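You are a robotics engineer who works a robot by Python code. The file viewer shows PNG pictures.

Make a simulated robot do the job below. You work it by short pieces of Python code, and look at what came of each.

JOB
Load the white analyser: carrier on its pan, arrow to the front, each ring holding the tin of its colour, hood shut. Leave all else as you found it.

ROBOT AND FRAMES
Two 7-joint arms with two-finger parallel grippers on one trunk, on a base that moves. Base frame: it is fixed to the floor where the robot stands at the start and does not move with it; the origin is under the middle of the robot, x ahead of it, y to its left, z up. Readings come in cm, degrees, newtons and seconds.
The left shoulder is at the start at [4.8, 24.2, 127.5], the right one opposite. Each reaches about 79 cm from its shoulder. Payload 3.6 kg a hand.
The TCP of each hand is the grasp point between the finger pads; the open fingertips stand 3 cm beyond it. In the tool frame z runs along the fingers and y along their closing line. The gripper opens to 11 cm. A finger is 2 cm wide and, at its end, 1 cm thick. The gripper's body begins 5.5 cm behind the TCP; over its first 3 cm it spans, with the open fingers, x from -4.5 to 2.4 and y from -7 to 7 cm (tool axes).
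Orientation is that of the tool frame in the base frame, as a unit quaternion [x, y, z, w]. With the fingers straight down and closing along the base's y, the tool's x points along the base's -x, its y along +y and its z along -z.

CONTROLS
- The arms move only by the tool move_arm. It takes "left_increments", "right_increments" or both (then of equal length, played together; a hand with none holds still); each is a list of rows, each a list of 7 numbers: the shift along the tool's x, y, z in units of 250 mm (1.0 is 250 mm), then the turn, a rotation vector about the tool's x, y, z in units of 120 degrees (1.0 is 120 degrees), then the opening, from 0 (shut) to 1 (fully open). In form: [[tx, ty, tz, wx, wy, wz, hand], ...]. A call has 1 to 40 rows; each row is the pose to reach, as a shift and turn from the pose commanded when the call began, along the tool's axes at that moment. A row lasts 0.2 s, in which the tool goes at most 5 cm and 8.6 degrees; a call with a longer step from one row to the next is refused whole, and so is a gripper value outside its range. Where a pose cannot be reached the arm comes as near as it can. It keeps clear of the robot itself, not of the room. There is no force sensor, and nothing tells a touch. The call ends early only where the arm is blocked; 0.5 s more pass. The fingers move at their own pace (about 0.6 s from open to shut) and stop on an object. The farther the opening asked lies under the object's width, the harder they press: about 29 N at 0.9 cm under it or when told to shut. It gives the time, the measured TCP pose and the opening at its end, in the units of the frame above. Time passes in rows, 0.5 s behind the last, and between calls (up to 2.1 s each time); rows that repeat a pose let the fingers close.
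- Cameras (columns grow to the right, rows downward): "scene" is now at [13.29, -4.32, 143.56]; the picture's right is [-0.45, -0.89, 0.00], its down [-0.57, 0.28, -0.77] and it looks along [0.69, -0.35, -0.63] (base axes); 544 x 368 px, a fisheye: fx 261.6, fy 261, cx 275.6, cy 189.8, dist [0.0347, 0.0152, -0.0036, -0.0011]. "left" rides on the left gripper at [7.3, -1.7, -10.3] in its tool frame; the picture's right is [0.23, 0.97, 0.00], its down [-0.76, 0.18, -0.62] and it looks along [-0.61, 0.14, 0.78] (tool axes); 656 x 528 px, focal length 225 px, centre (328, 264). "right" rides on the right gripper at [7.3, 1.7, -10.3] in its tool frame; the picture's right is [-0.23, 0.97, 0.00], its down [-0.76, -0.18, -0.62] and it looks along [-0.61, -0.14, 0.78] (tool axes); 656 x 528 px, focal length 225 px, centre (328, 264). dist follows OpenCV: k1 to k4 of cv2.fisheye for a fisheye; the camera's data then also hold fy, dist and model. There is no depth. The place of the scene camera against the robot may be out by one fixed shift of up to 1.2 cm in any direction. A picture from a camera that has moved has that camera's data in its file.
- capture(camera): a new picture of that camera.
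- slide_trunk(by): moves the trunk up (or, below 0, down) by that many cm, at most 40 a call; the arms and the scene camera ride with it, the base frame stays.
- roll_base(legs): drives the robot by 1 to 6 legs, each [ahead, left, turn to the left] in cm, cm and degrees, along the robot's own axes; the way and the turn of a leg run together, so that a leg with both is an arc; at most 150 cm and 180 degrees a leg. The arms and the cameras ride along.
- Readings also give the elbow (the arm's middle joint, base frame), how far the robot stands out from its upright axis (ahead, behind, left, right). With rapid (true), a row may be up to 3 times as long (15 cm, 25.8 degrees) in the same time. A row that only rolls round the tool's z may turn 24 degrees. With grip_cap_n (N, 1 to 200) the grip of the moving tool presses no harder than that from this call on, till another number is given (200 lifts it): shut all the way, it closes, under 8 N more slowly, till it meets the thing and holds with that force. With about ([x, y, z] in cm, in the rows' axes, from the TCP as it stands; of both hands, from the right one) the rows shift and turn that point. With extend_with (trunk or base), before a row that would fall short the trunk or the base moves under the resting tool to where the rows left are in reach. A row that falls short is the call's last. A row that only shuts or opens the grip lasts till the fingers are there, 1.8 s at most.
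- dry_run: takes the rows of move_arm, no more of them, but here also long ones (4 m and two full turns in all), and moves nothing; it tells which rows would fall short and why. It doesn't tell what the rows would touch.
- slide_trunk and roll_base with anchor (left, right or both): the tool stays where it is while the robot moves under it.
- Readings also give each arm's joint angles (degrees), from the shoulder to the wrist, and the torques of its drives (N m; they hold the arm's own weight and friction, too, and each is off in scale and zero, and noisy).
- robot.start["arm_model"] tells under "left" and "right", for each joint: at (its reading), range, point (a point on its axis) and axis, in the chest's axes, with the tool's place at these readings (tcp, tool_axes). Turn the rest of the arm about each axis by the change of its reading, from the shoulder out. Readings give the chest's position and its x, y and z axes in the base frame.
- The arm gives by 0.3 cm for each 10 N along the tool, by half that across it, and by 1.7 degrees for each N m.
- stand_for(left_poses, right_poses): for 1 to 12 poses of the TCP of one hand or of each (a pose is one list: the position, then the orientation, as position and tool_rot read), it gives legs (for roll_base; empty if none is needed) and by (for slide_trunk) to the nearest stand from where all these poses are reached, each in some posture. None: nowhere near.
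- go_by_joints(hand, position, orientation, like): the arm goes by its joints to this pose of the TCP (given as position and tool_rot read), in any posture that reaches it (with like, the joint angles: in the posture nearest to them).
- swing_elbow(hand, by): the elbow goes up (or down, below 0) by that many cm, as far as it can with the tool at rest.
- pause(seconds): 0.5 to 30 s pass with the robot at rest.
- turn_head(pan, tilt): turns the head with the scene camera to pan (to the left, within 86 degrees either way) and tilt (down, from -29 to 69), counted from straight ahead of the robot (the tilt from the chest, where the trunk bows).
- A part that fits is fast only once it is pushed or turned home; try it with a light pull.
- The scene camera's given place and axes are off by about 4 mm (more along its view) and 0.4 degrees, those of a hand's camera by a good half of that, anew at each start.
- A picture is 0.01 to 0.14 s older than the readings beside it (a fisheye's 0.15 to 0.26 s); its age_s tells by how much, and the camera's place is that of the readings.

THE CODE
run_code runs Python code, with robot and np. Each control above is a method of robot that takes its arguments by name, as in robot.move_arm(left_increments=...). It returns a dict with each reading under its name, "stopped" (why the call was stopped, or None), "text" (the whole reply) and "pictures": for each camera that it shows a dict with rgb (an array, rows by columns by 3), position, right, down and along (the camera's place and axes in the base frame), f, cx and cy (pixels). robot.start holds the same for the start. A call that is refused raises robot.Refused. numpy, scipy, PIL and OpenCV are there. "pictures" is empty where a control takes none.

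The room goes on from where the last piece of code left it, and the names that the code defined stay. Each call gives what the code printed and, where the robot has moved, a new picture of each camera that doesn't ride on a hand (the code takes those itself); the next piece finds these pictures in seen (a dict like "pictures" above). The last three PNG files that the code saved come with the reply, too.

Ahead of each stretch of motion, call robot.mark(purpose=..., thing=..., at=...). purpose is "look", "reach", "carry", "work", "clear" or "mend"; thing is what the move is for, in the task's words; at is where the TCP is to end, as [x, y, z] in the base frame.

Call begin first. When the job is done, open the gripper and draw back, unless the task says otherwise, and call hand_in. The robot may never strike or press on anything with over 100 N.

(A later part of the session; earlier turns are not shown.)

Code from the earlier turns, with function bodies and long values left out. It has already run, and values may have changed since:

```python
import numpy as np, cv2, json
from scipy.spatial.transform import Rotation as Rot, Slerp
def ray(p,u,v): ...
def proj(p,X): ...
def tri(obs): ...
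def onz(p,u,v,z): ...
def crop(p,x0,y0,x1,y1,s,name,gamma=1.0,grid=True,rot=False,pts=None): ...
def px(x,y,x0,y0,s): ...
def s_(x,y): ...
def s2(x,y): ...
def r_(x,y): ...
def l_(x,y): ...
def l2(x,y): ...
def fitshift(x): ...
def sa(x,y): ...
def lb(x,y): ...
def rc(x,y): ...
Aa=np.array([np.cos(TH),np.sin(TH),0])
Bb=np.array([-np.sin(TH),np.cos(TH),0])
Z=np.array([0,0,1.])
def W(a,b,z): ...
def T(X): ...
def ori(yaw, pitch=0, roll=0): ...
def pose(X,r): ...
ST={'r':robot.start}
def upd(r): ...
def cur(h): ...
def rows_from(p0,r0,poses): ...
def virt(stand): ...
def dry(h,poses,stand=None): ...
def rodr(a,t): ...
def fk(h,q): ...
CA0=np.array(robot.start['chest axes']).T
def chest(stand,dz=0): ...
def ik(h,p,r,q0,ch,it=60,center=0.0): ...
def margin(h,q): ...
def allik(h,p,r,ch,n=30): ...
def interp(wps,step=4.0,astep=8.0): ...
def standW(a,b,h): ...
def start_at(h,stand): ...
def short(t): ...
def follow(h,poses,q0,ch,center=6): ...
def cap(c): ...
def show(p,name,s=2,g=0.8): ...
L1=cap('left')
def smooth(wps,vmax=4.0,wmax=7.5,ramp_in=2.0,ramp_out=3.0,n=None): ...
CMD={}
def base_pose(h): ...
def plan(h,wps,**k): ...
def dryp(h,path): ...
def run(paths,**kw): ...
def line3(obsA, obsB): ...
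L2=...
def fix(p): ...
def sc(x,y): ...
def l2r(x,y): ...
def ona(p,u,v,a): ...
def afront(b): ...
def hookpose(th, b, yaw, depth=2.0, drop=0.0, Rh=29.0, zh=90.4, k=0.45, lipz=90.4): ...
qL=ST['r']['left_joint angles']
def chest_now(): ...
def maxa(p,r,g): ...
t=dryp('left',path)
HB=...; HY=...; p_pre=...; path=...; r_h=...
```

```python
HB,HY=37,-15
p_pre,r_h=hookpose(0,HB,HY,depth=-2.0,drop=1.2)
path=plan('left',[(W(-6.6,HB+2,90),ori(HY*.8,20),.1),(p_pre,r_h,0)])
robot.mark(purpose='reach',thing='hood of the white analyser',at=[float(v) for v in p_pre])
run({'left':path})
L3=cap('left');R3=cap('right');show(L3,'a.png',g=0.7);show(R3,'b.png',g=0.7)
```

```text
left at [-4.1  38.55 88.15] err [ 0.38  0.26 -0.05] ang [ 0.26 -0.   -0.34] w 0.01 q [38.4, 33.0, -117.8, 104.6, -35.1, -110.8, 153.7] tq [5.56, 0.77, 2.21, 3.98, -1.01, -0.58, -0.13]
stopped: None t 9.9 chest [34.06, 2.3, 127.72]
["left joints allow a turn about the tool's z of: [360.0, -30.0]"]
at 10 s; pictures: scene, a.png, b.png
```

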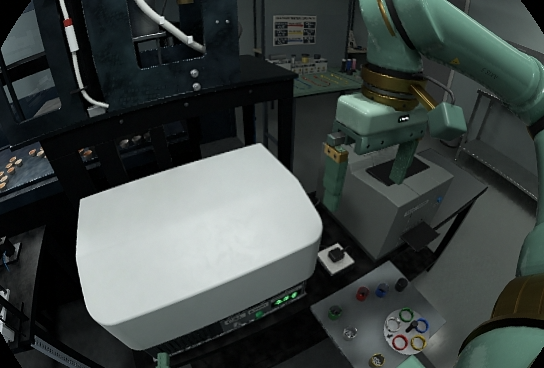

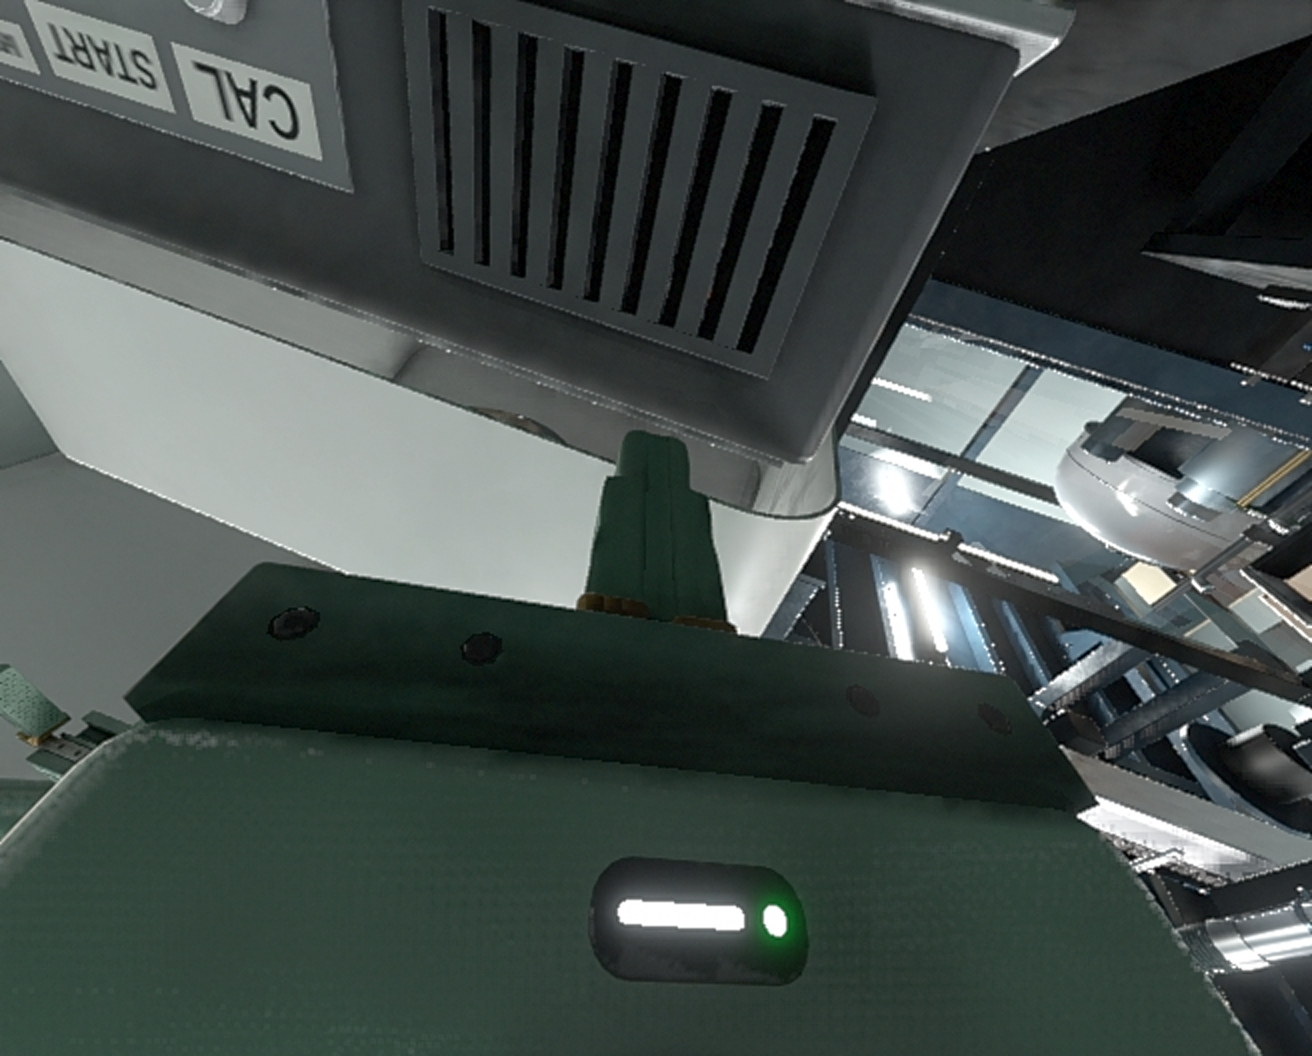

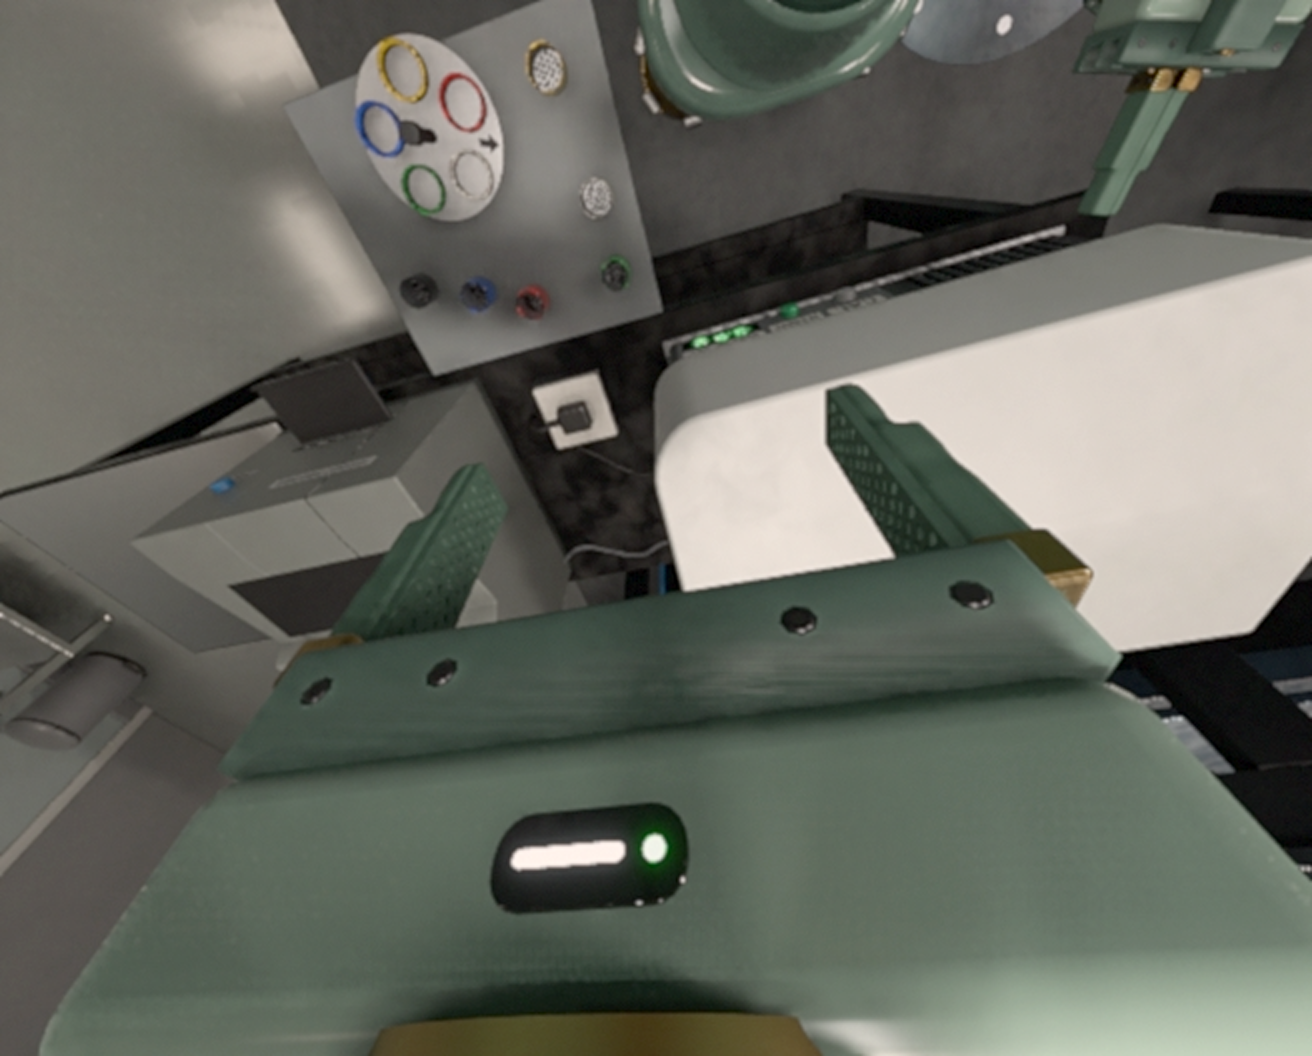

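```python
CMD.pop('left',None)
lip3=(L3,[(10/2,242/2),(600/2,459/2)])
print('lip',line3(lip3,(L1,[(400/2,269/2),(500/2,289/2),(700/2,330/2)])))
print('lip',line3(lip3,(L2,[px(100,470,280,180,8),px(560,510,280,180,8),px(1250,425,20,170,7)])))
print('lip',line3(lip3,(R3,[(900/2,296/2),(1130/2,231/2)])))
for nm,o in [('panelTL',[(L3,353/2-.25,191/2-.25),(L2,290-190/6-.5,250-150/6-.5)]),('plinthL',[(L3,1074/2,12/2),(L2,*px(850,238,280,180,8))]),('grille1',[(L3,437/2,10/2),(L2,*px(168,245,280,180,8))])]:
    X,e=tri(o);print(nm,T(X),e)
print('base top edge',[ona(L3,x/2,y/2,a) for x,y,a in [(275,289,3.3),(640,412,3.0),(800,463,2.9)]])
print('grille',[ona(L3,x/2,y/2,2.6) for x,y in [(422,263),(768,378),(877,97)]])
```

```text
lip [[ 1.32 11.75 90.07]
 [ 1.05 19.25 90.08]
 [ 0.53 35.48 90.12]]
lip [[ 0.74 29.34 90.11]
 [ 0.5  36.31 90.12]
 [ 1.14 18.3  90.11]]
lip [[ 0.91 21.55 90.04]
 [ 0.3  39.5  90.07]]
panelTL [ 3.21 23.54 84.18] [0.12, 0.12]
plinthL [ 2.37 43.84 76.08] [0.08, 0.08]
grille1 [ 2.38 28.69 79.15] [0.75, 0.75]
base top edge [array([ 3.3 , 18.5 , 88.96]), array([ 3.  , 35.99, 88.83]), array([ 2.9 , 42.89, 88.66])]
grille [array([ 2.6 , 26.55, 85.72]), array([ 2.6 , 40.41, 85.79]), array([ 2.6 , 40.35, 78.16])]
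at 10 s; pictures: none, as the robot has not moved
```

```python
def afront(b): return 1.68-0.033*b
p0,r0=cur('left');r_h=hookpose(0,HB,HY)[1];zz=r_h.apply([0,0,1])
p1=W(2.05,37,88.3)-zz*3;p2=W(2.15,37,89.9)-zz*3
path=plan('left',[(p1,r_h,0)],vmax=2.0,ramp_in=1,ramp_out=1)+smooth([(p1,r_h,0),(p2,r_h,0)],vmax=0.7,ramp_in=1,ramp_out=1)
robot.mark(purpose='work',thing='hood of the white analyser',at=[float(v) for v in p2])
run({'left':path})
L4=cap('left');show(L4,'a.png',g=0.7)
print([ona(L4,0,0,0)])
```

```text
left at [-0.95 37.69 89.92] err [-0.2  -0.09  0.02] ang [ 0.15 -0.05  0.28] w 0.01 q [42.5, 33.2, -115.9, 106.3, -33.7, -105.9, 150.2] tq [9.49, 0.83, 4.69, 4.02, -1.43, -1.01, -0.14]
stopped: None t 11.7 chest [34.05, 2.31, 127.72]
["left joints allow a turn about the tool's z of: [360.0, -40.0]"]
[array([ 0.  , 19.45, 83.14])]
at 12 s; pictures: scene, a.png
```

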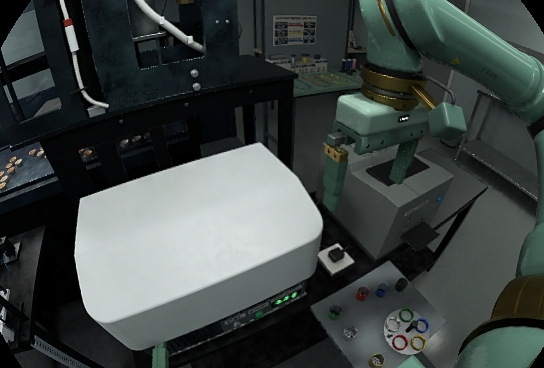

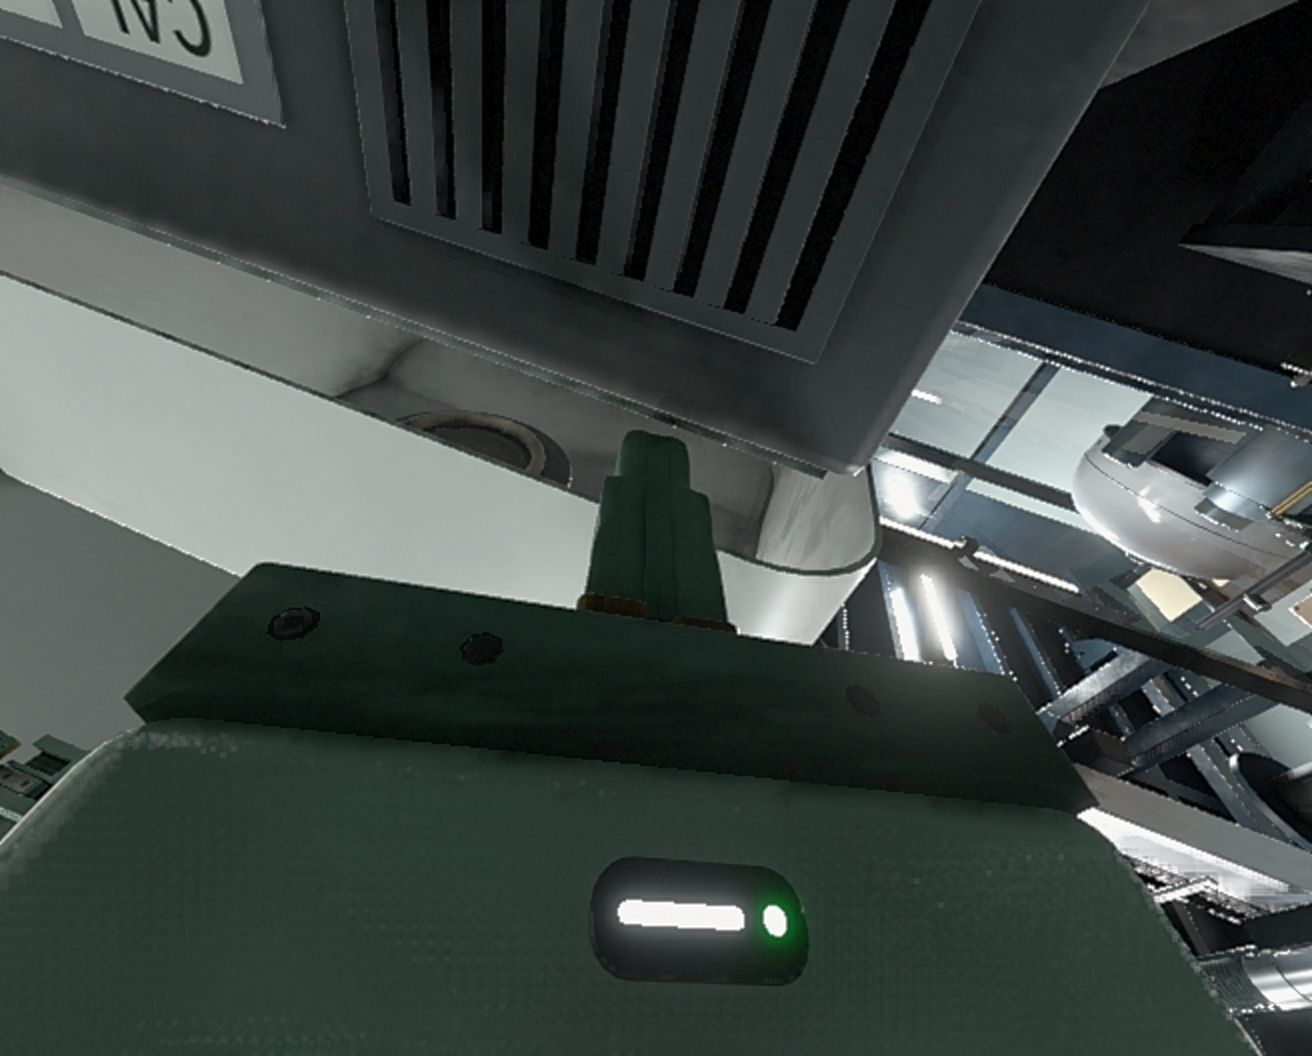

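```python
print([ona(L4,x/2,y/2,a) for x,y,a in [(10,277,1.1),(590,500,0.55),(740,560,0.4)]])
S4=seen['scene']
def hookpose(th,b,yaw,depth=2.0,drop=0.0,Rh=29.0,zh=90.1,k=0.45,lipz=90.1):
    t=np.radians(th);v=np.array([-Rh,lipz-zh]);c,s=np.cos(t),np.sin(t)
    lip=W(afront(b)+Rh+v[0]*c+v[1]*s,b,zh-v[0]*s+v[1]*c)
    r=ori(0,90+k*th)
    r=Rot.from_rotvec(-r.apply([1,0,0])*np.radians(yaw))*r
    zz=r.apply([0,0,1]);xx=r.apply([1,0,0])
    return lip+zz*depth+xx*(1.0+drop)-zz*3,r
CMD.pop('left',None)
wps=[(*hookpose(th,37.4,HY,depth=d),0) for th,d in [(5,1.8),(12,2.3),(20,2.8)]]
path=plan('left',wps,vmax=1.8,ramp_in=1.5,ramp_out=1.5)
lipz=ona(L4,590/2,500/2,0.55)[2]
t=dryp('left',path);print(t,len(path))
if lipz>90.4 and t.startswith('every'):
    robot.mark(purpose='work',thing='hood of the white analyser',at=[float(v) for v in wps[-1][0]])
    run({'left':path})
    L5=cap('left');R5=cap('right');S5=cap('scene');show(L5,'a.png',g=0.7);show(R5,'b.png',g=0.7);crop(S5,50,100,350,368,4,'c.png',0.7)
```

```text
[array([ 1.1 , 11.76, 91.26]), array([ 0.55, 35.37, 91.54]), array([ 0.4 , 40.7 , 91.67])]
every row is in reach 7
left at [ 2.4  37.31 99.07] err [ 0.24 -0.14  0.07] ang [-0.11  0.31 -0.3 ] w 0.01 q [50.9, 36.3, -113.8, 116.9, -33.5, -107.6, 142.3] tq [9.48, -0.11, 4.11, 4.19, -1.34, -0.55, -0.14]
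stopped: None t 13.6 chest [34.08, 2.32, 127.68]
["left joints allow a turn about the tool's z of: [360.0, -50.0]"]
at 14 s; pictures: scene, a.png, b.png, c.png
```

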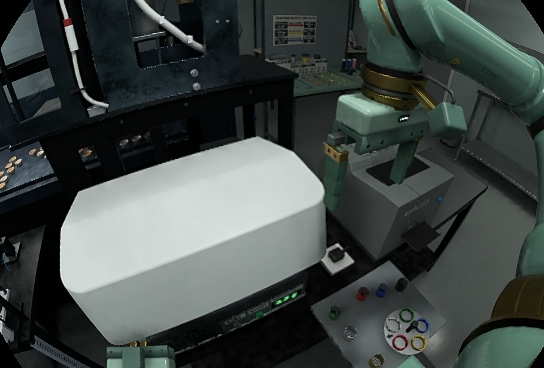

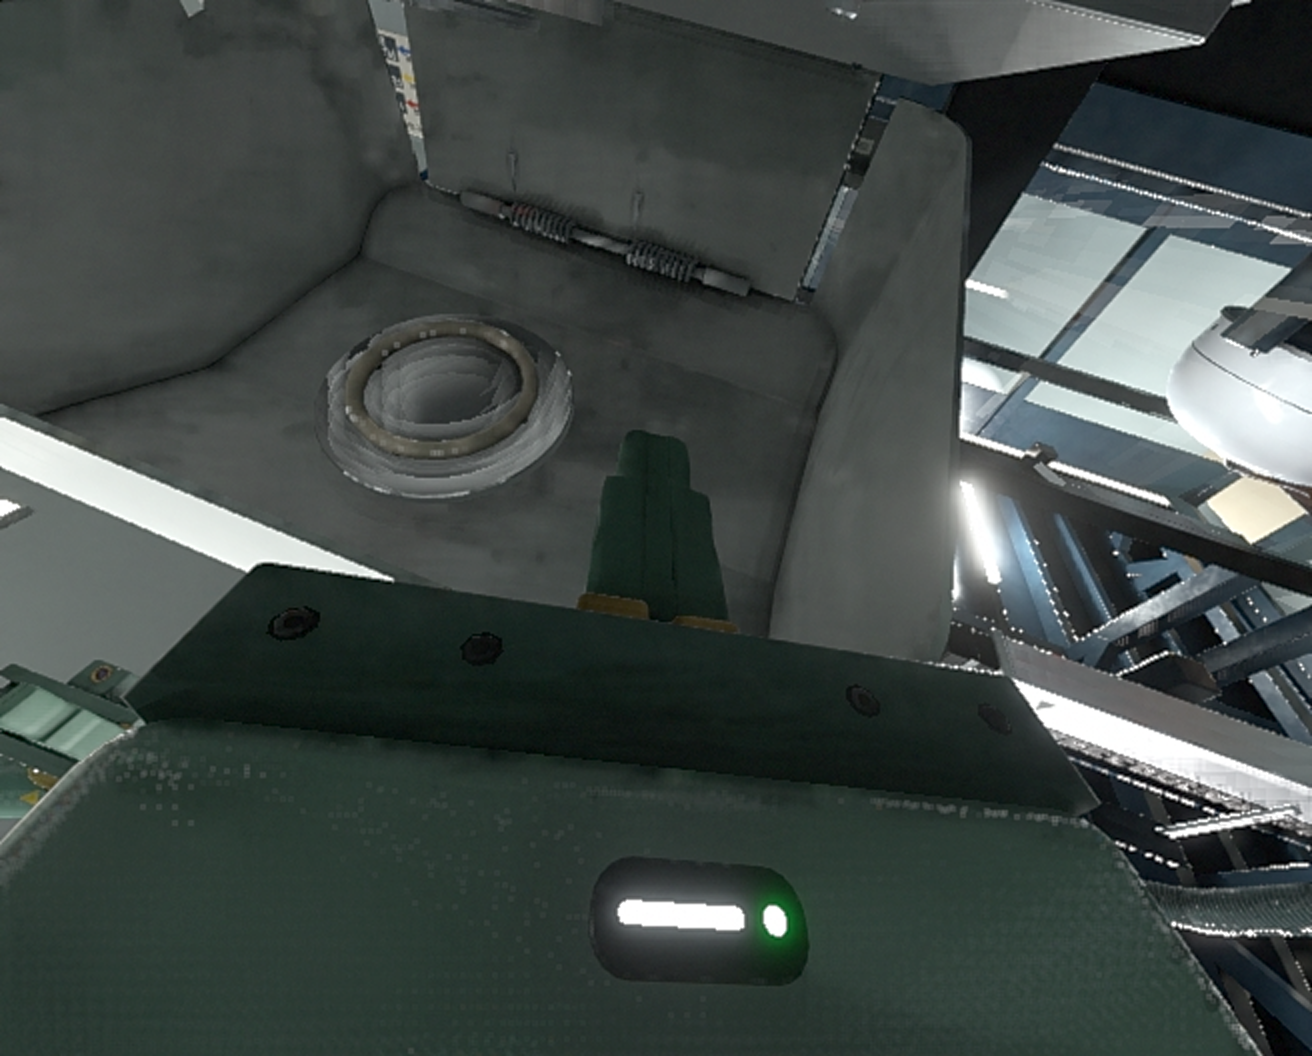

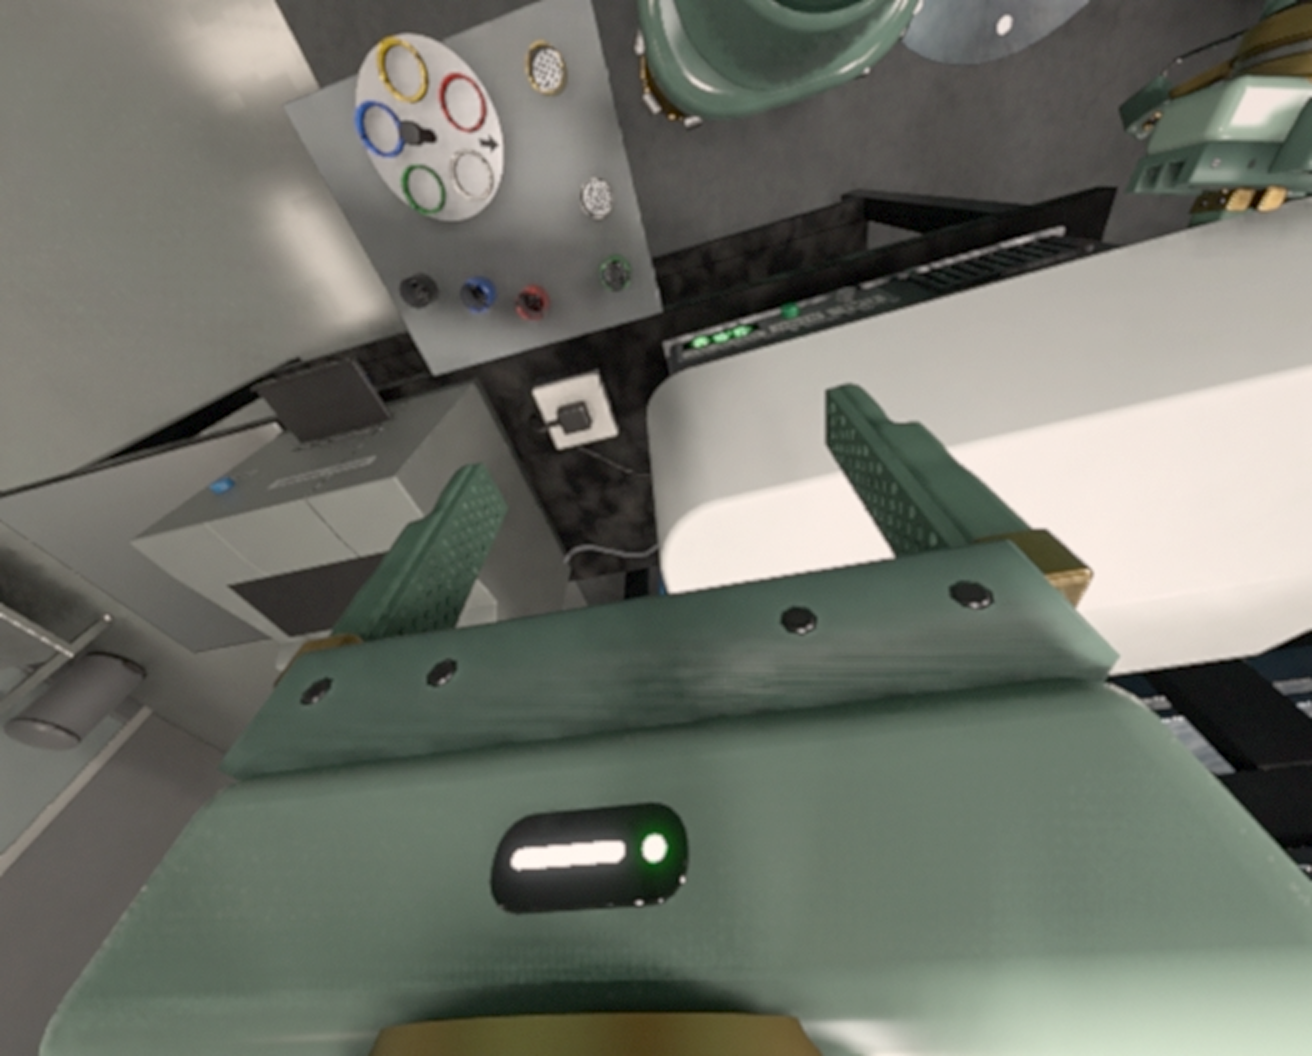

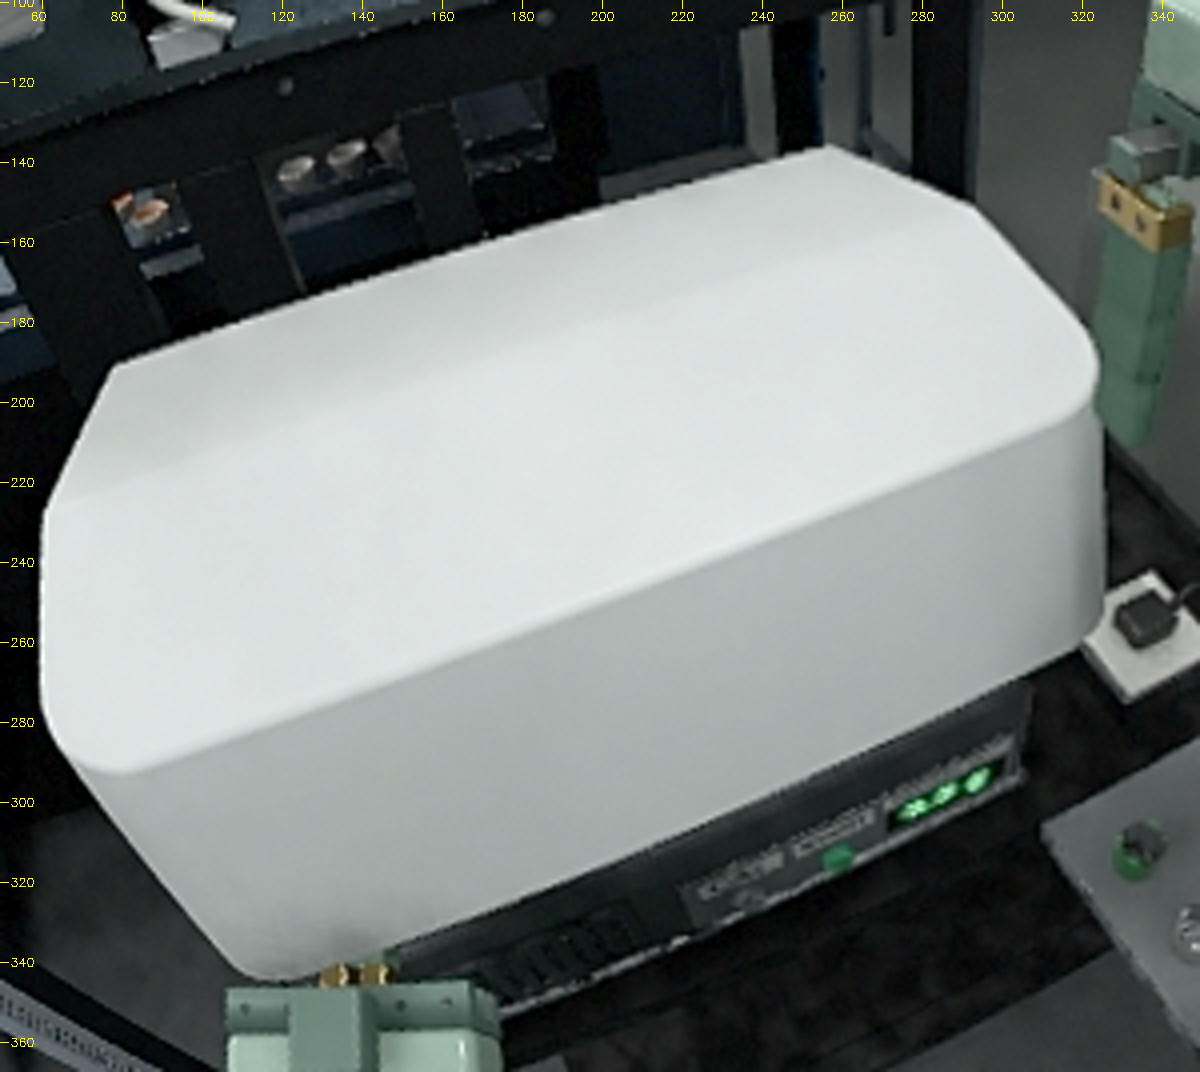

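```python
lip5=(L5,[(2/2,413/2),(440/2,589/2)])
print('lip',line3(lip5,(R5,[(700/2,367/2),(900/2,310/2),(1150/2,238/2)])))
def s5(x,y): return px(x,y,50,100,4)
S5f=fix(S5)
print('lip S',line3(lip5,(S5f,[s5(1030,676),s5(700,815),s5(400,945)])))
print('top edge',line3((R5,[(720/2,497/2),(1300/2,368/2)]),(S5f,[s5(1040,425),s5(600,598),s5(150,768)])))
def onb(p,u,v,b):
    o,d=ray(p,u,v);return T(o+d*((b-T(o)[1])/(d@Bb)))
for b in (21.8,22.3,22.8): print('hinge centre',onb(L5,600/2,243/2,b))
for a in (30,32,34,36,38): print(a,[ona(L5,x/2,y/2,a) for x,y in [(462,197),(748,288),(428,181),(800,303)]])
for a in (30,32,34,36): print('S back',a,[ona(S5f,*s5(x,y),a) for x,y in [(118,366),(830,145)]])
p,r=cur('left');print(T(p),T(p+r.apply([-1,0,3])),T(p+r.apply([-1,0,-5.5])),T(p+r.apply([-4.5,7,-5.5])))
```

```text
lip [[ -0.89   2.97 100.24]
 [ -1.4   17.34 100.01]
 [ -1.98  32.85  99.7 ]]
lip S [[-1.39  4.36 99.32]
 [-1.58 21.18 99.87]
 [-2.29 35.57 99.23]]
top edge [[  5.08   0.74 109.  ]
 [  5.08  21.91 108.11]
 [  7.24  44.57 104.1 ]]
hinge centre [ 38.82  21.8  104.14]
hinge centre [ 37.45  22.3  103.72]
hinge centre [ 36.08  22.8  103.3 ]
30 [array([ 30.  ,  13.55, 101.2 ]), array([ 30.  ,  36.79, 101.41]), array([ 30.  ,  10.73, 100.82]), array([ 30.  ,  40.77, 101.35])]
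32 [array([ 32. ,  12.2, 101.8]), array([ 32.  ,  36.7 , 102.02]), array([ 32.  ,   9.23, 101.4 ]), array([ 32.  ,  40.9 , 101.96])]
34 [array([ 34.  ,  10.85, 102.39]), array([ 34.  ,  36.61, 102.63]), array([ 34.  ,   7.72, 101.98]), array([ 34.  ,  41.03, 102.57])]
36 [array([ 36.  ,   9.5 , 102.99]), array([ 36.  ,  36.52, 103.24]), array([ 36.  ,   6.22, 102.56]), array([ 36.  ,  41.15, 103.17])]
38 [array([ 38.  ,   8.15, 103.59]), array([ 38.  ,  36.43, 103.85]), array([ 38.  ,   4.71, 103.14]), array([ 38.  ,  41.28, 103.78])]
S back 30 [array([ 30.  ,  44.61, 110.74]), array([ 30.  ,   0.19, 111.84])]
S back 32 [array([ 32.  ,  45.43, 109.58]), array([ 32.  ,  -0.65, 110.72])]
S back 34 [array([ 34.  ,  46.26, 108.42]), array([ 34.  ,  -1.48, 109.61])]
S back 36 [array([ 36.  ,  47.08, 107.26]), array([ 36.  ,  -2.32, 108.49])]
[ 2.4  37.31 99.07] [  5.1   36.55 100.52] [-3.02 38.71 99.21] [ -1.83  45.46 102.98]
at 14 s; pictures: none, as the robot has not moved
```

```python
HA,HZ,HR=37.2,104.0,38.85
def lip_at(th,b):
    ph=np.radians(th-21.0);return W(HA-0.031*(b-22)-HR*np.cos(ph),b,HZ+HR*np.sin(ph))
def hook(th,b,yaw,p,depth,drop=0.0):
    r=ori(0,90+p);r=Rot.from_rotvec(-r.apply([1,0,0])*np.radians(yaw))*r
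    zz=r.apply([0,0,1]);xx=r.apply([1,0,0])
    return lip_at(th,b)+zz*(depth-3)+xx*(0.9+drop),r
print(T(lip_at(15,38.5)),T(lip_at(0,22)))
CMD.pop('left',None)
qL=ST['r']['left_joint angles']
for yaw,ps,dep in [(-15,[9,9,5,0,0],5.5),(-15,[14,20,20,10,0],5.5),(-15,[16,26,28,15,0],5.5),(-25,[14,20,20,10,0],5)]:
    wps=[(*hook(th,38.3,y,p,d),0) for th,y,p,d in zip([25,37,50,65,80],[(yaw-15)/2]+[yaw]*4,ps,[6.3,dep,dep,dep,dep])]
    path=plan('left',wps,vmax=2.5)
    f=follow('left',path,qL,chest_now())
    print(yaw,ps,len(path),dryp('left',path),'|',round(max(x[1] for x in f),2),max(x[0][3] for x in f).round(0),f[-1][0].round(0))
```

```text
[-1.95 38.5  99.94] [ 0.93 22.   90.08]
-15 [9, 9, 5, 0, 0] 21 left hand would fall short: row 8, 9, 10, 11, 12, 13, 14, 15, 16, 17 (row 8: joint 4 at its end ; short by 1.7 cm and 1.0 degrees; another posture of the arm reaches the last pose; ) | 4.04 144.0 [ 67.  23. -39. 121.  37. -91.  70.]
-15 [14, 20, 20, 10, 0] 21 left hand would fall short: row 12, 13 (row 12: joint 4 at its end ; short by 2.3 cm and 2.0 degrees; another posture of the arm reaches the last pose; ) | 0.42 144.0 [ 69.  25. -41. 121.  37. -90.  71.]
-15 [16, 26, 28, 15, 0] 21 every row is in reach | 0.0 142.0 [ 69.  25. -41. 121.  37. -90.  72.]
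-25 [14, 20, 20, 10, 0] 21 left hand would fall short: row 10, 11, 12, 13, 14, 15 (row 10: joint 4 at its end ; short by 2.0 cm and 0.0 degrees; another posture of the arm reaches the last pose; ) | 1.53 144.0 [ 78.  38. -52. 122.  42. -71.  74.]
at 14 s; pictures: scene
```

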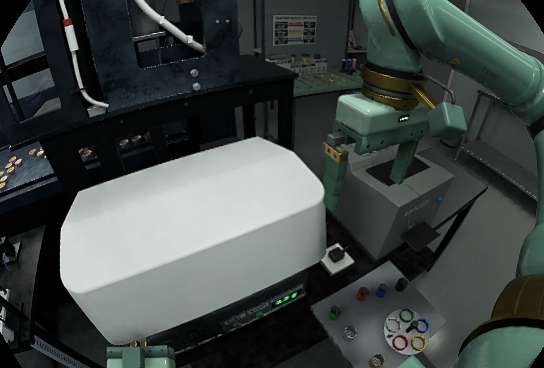

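```python
wps=[(*hook(th,38.3,-15,p,d),0) for th,p,d in zip([25,37,48,56],[17,27,29,24],[6.6,6.0,6.0,6.0])]
path=plan('left',wps,vmax=2.4,ramp_out=4)
t=dryp('left',path);print(t,len(path))
if t.startswith('every'):
    robot.mark(purpose='work',thing='hood of the white analyser',at=[float(v) for v in wps[-1][0]])
    run({'left':path})
    L6=cap('left');R6=cap('right');S6=cap('scene');show(L6,'a.png',g=0.7);show(R6,'b.png',g=0.7);crop(S6,30,60,350,368,4,'c.png',0.7)
```

```text
every row is in reach 16
left at [  8.2   37.7  126.33] err [ 0.31  0.17 -0.31] ang [-0.43 -0.34  0.26] w 0.01 q [82.1, 43.7, -98.6, 140.4, -11.0, -101.1, 121.3] tq [14.16, -1.11, 8.36, 4.85, -2.6, -0.58, -0.08]
stopped: None t 17.2 chest [34.29, 2.35, 127.85]
["left joints allow a turn about the tool's z of: [360.0, -160.0]"]
at 17 s; pictures: scene, a.png, b.png, c.png
```

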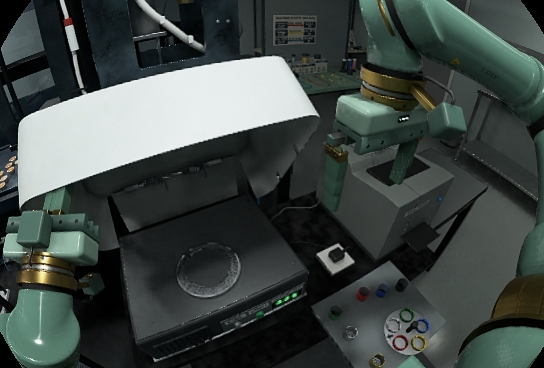

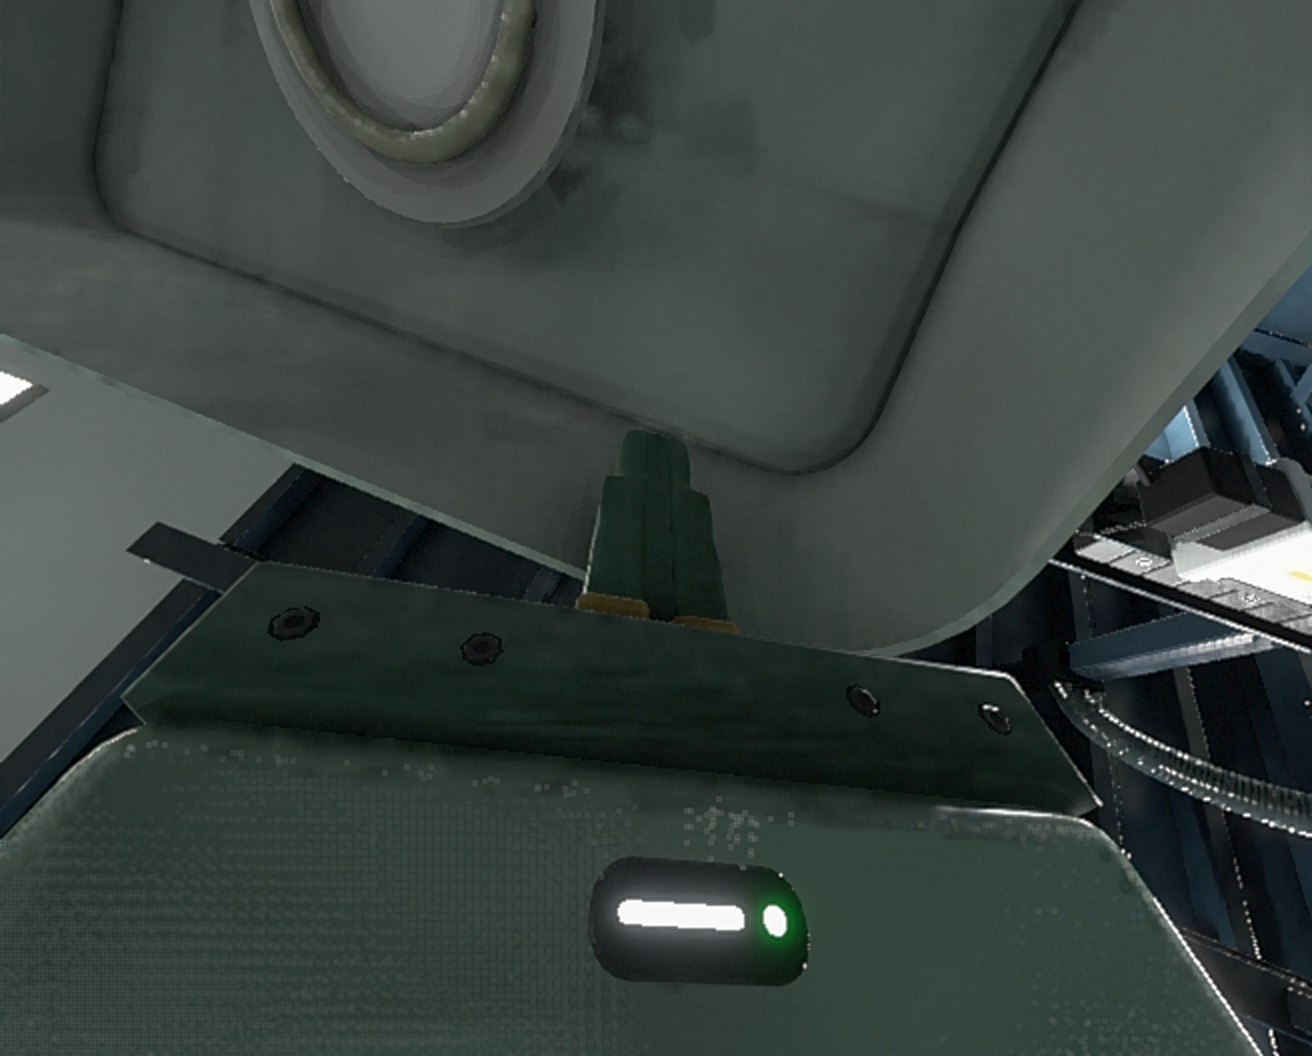

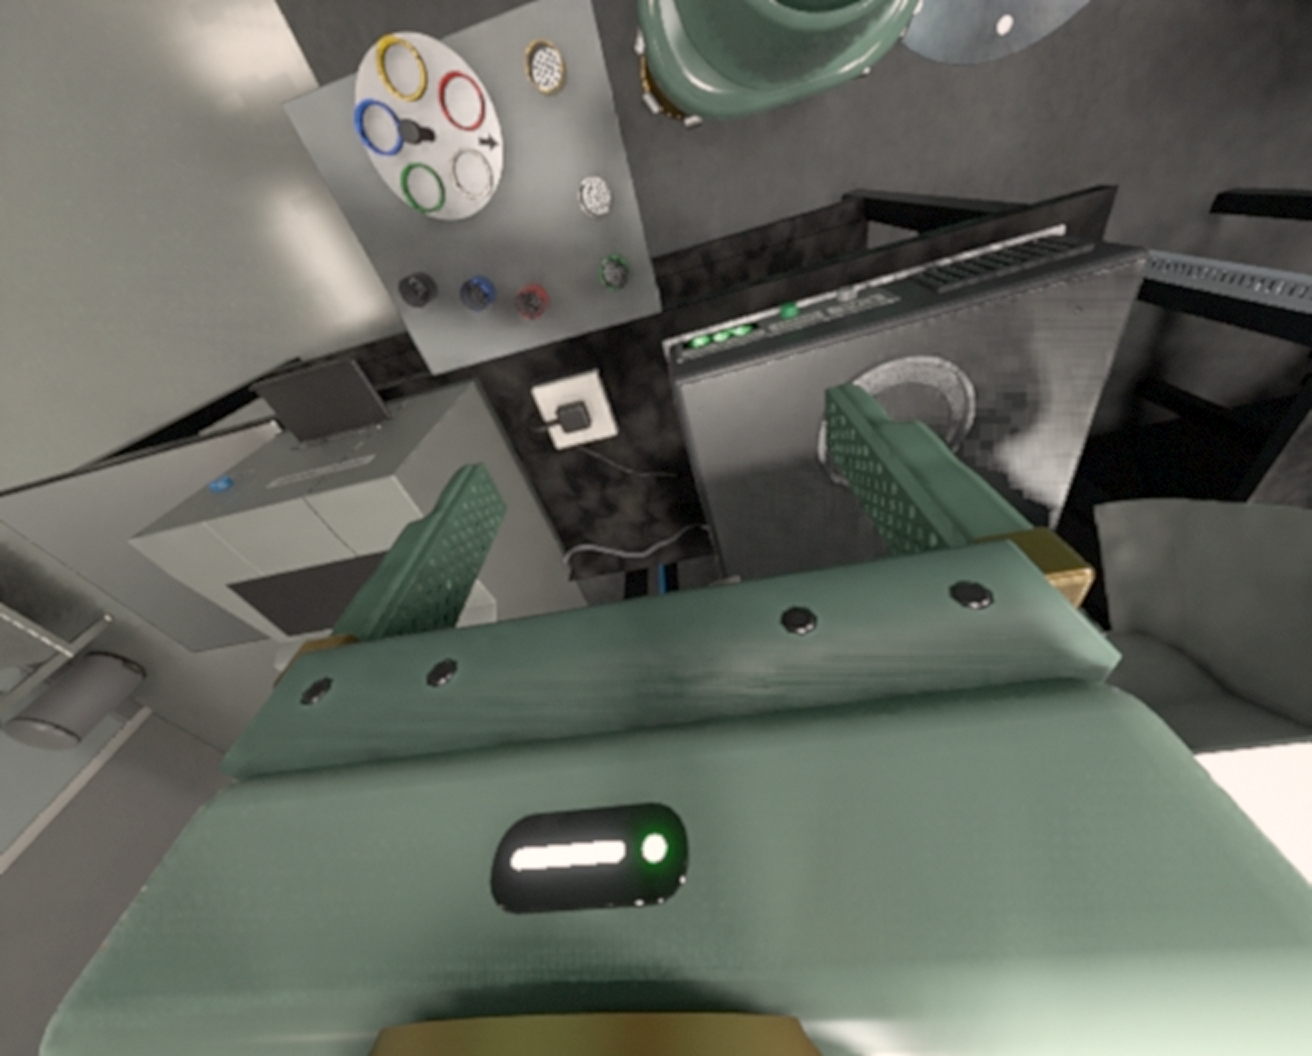

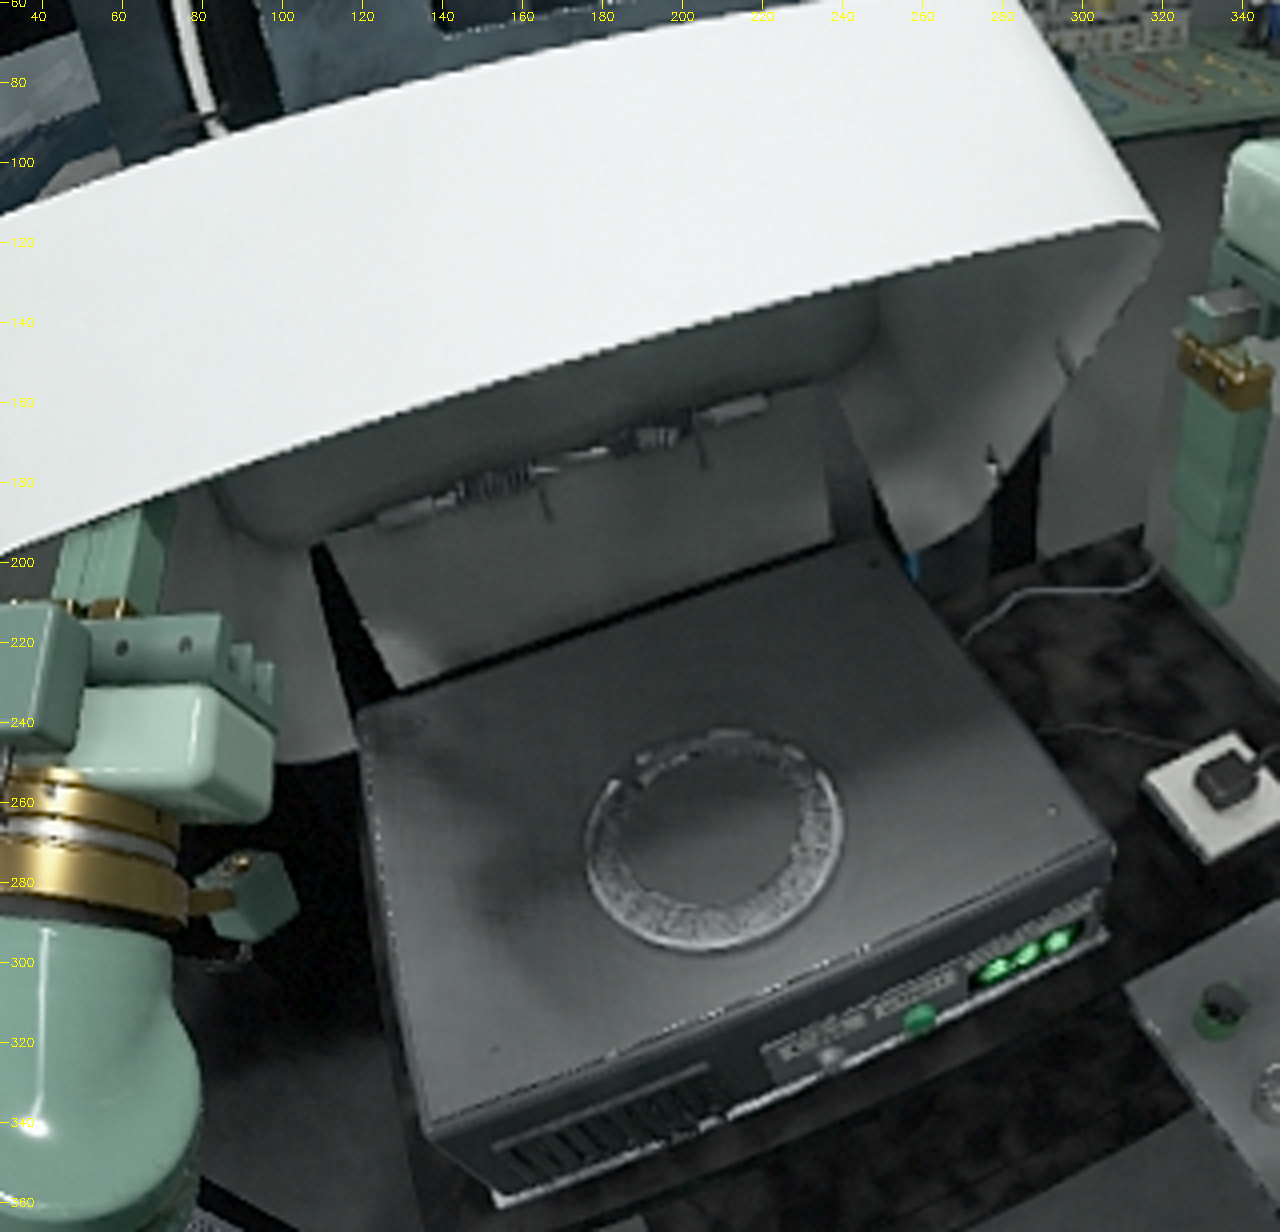

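```python
S6f=fix(S6)
def s6(x,y): return px(x,y,30,60,4)
samples=[('left',[119.6,20.3,-95.3,113.4,144.6,-101.6,122.4],[12.98,0.78,6.22,-2.8,-0.13,0.16,-0.15]),
('left',[99.7,19.7,-107.5,130.9,106.6,-90.2,133.5],[12.56,0.4,6.03,0.3,-0.29,0.22,-0.11]),
('left',[38.4,33.0,-117.8,104.6,-35.1,-110.8,153.7],[5.56,0.77,2.21,3.98,-1.01,-0.58,-0.13])]
loaded=[([42.5,33.2,-115.9,106.3,-33.7,-105.9,150.2],[9.49,0.83,4.69,4.02,-1.43,-1.01,-0.14]),([50.9,36.3,-113.8,116.9,-33.5,-107.6,142.3],[9.48,-0.11,4.11,4.19,-1.34,-0.55,-0.14]),([82.1,43.7,-98.6,140.4,-11.0,-101.1,121.3],[14.16,-1.11,8.36,4.85,-2.6,-0.58,-0.08])]
up=CA0.T@Z
def gravcols(h,q):
    x,Rm,ps,axs=fk(h,q);cols=[]
    for pt,n in [((ps[1]+ps[3])/2,3),((ps[3]+ps[5])/2,5),(ps[5],6),(x,7)]:
        c=np.cross(axs,(pt-ps)/100)@up;c[n:]=0;cols.append(c)
    return np.array(cols).T
A_=np.vstack([gravcols(h,q) for h,q,t in samples]);b_=np.concatenate([t for h,q,t in samples])
mw=np.linalg.lstsq(A_,b_,rcond=None)[0];print(mw,(A_@mw-b_).reshape(-1,7))
def force(h,q,t,off=0):
    x,Rm,ps,axs=fk(h,q);x=x+Rm[:,2]*off;J=np.cross(axs,(x-ps)/100)
    res=np.array(t)-gravcols(h,q)@mw;F=np.linalg.lstsq(J,res,rcond=None)[0]
    Fw=chest_now()[1]@F
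    return np.array([Fw@Aa,Fw@Bb,Fw[2]]),res-J@F
for (q,t),off in zip(loaded,[1,-4,-3]): print(force('left',q,t,off))
for z in (89,90,91):
    pp=np.array([T(onz(S6f,*s6(x,y),z)) for x,y in [(586,850),(710,953),(845,822),(730,730)]]);print(z,pp.round(1).tolist())
    pp=np.array([T(onz(R6,x/2,y/2,z)) for x,y in [(818,450),(920,355),(976,400),(870,370)]]);print(z,pp.round(1).tolist())
print([T(onz(S6f,*s6(x,y),88.9)) for x,y in [(425,1135),(1112,845),(885,533),(358,715)]])
crop(S6,200,100,330,220,9,'a.png',0.6);crop(S6,165,230,255,310,12,'b.png',0.7);crop(R6,400,165,500,260,10,'c.png',0.7)
```

```text
[ 67.15 -17.68  25.6    3.63] [[-0.09  0.16  0.13  0.45 -0.11 -0.16  0.15]
 [-0.37 -0.23 -0.12  0.2   0.   -0.24  0.11]
 [ 0.42  0.64  0.25  0.57  0.33  0.05  0.13]]
(array([ 4.41, -1.02,  2.17]), array([ 0.07, -0.08, -0.22, -0.31, -0.34, -0.15, -0.14]))
(array([ 2.35, -3.57,  0.33]), array([ 0.28, -0.12, -0.47, -0.33, -0.45, -0.3 , -0.14]))
(array([-6.53, -1.8 ,  8.52]), array([ 0.06,  0.08, -0.04,  0.02, -0.07,  0.22, -0.08]))
89 [[16.9, 29.0, 89.0], [7.1, 24.0, 89.0], [12.3, 13.6, 89.0], [22.3, 17.8, 89.0]]
89 [[15.7, 14.4, 89.0], [7.3, 24.4, 89.0], [13.6, 30.6, 89.0], [7.7, 19.7, 89.0]]
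90 [[16.1, 28.9, 90.0], [6.6, 24.0, 90.0], [11.6, 13.8, 90.0], [21.4, 17.9, 90.0]]
90 [[15.1, 14.2, 90.0], [6.9, 23.9, 90.0], [13.0, 30.0, 90.0], [7.2, 19.3, 90.0]]
91 [[15.4, 28.8, 91.0], [6.0, 23.9, 91.0], [10.9, 14.0, 91.0], [20.6, 18.0, 91.0]]
91 [[14.4, 13.9, 91.0], [6.4, 23.4, 91.0], [12.4, 29.4, 91.0], [6.8, 18.9, 91.0]]
[array([ 2.3 , 42.14, 88.9 ]), array([ 3.57,  0.15, 88.9 ]), array([36.34,  0.65, 88.9 ]), array([34.99, 43.16, 88.9 ])]
at 17 s; pictures: a.png, b.png, c.png
```

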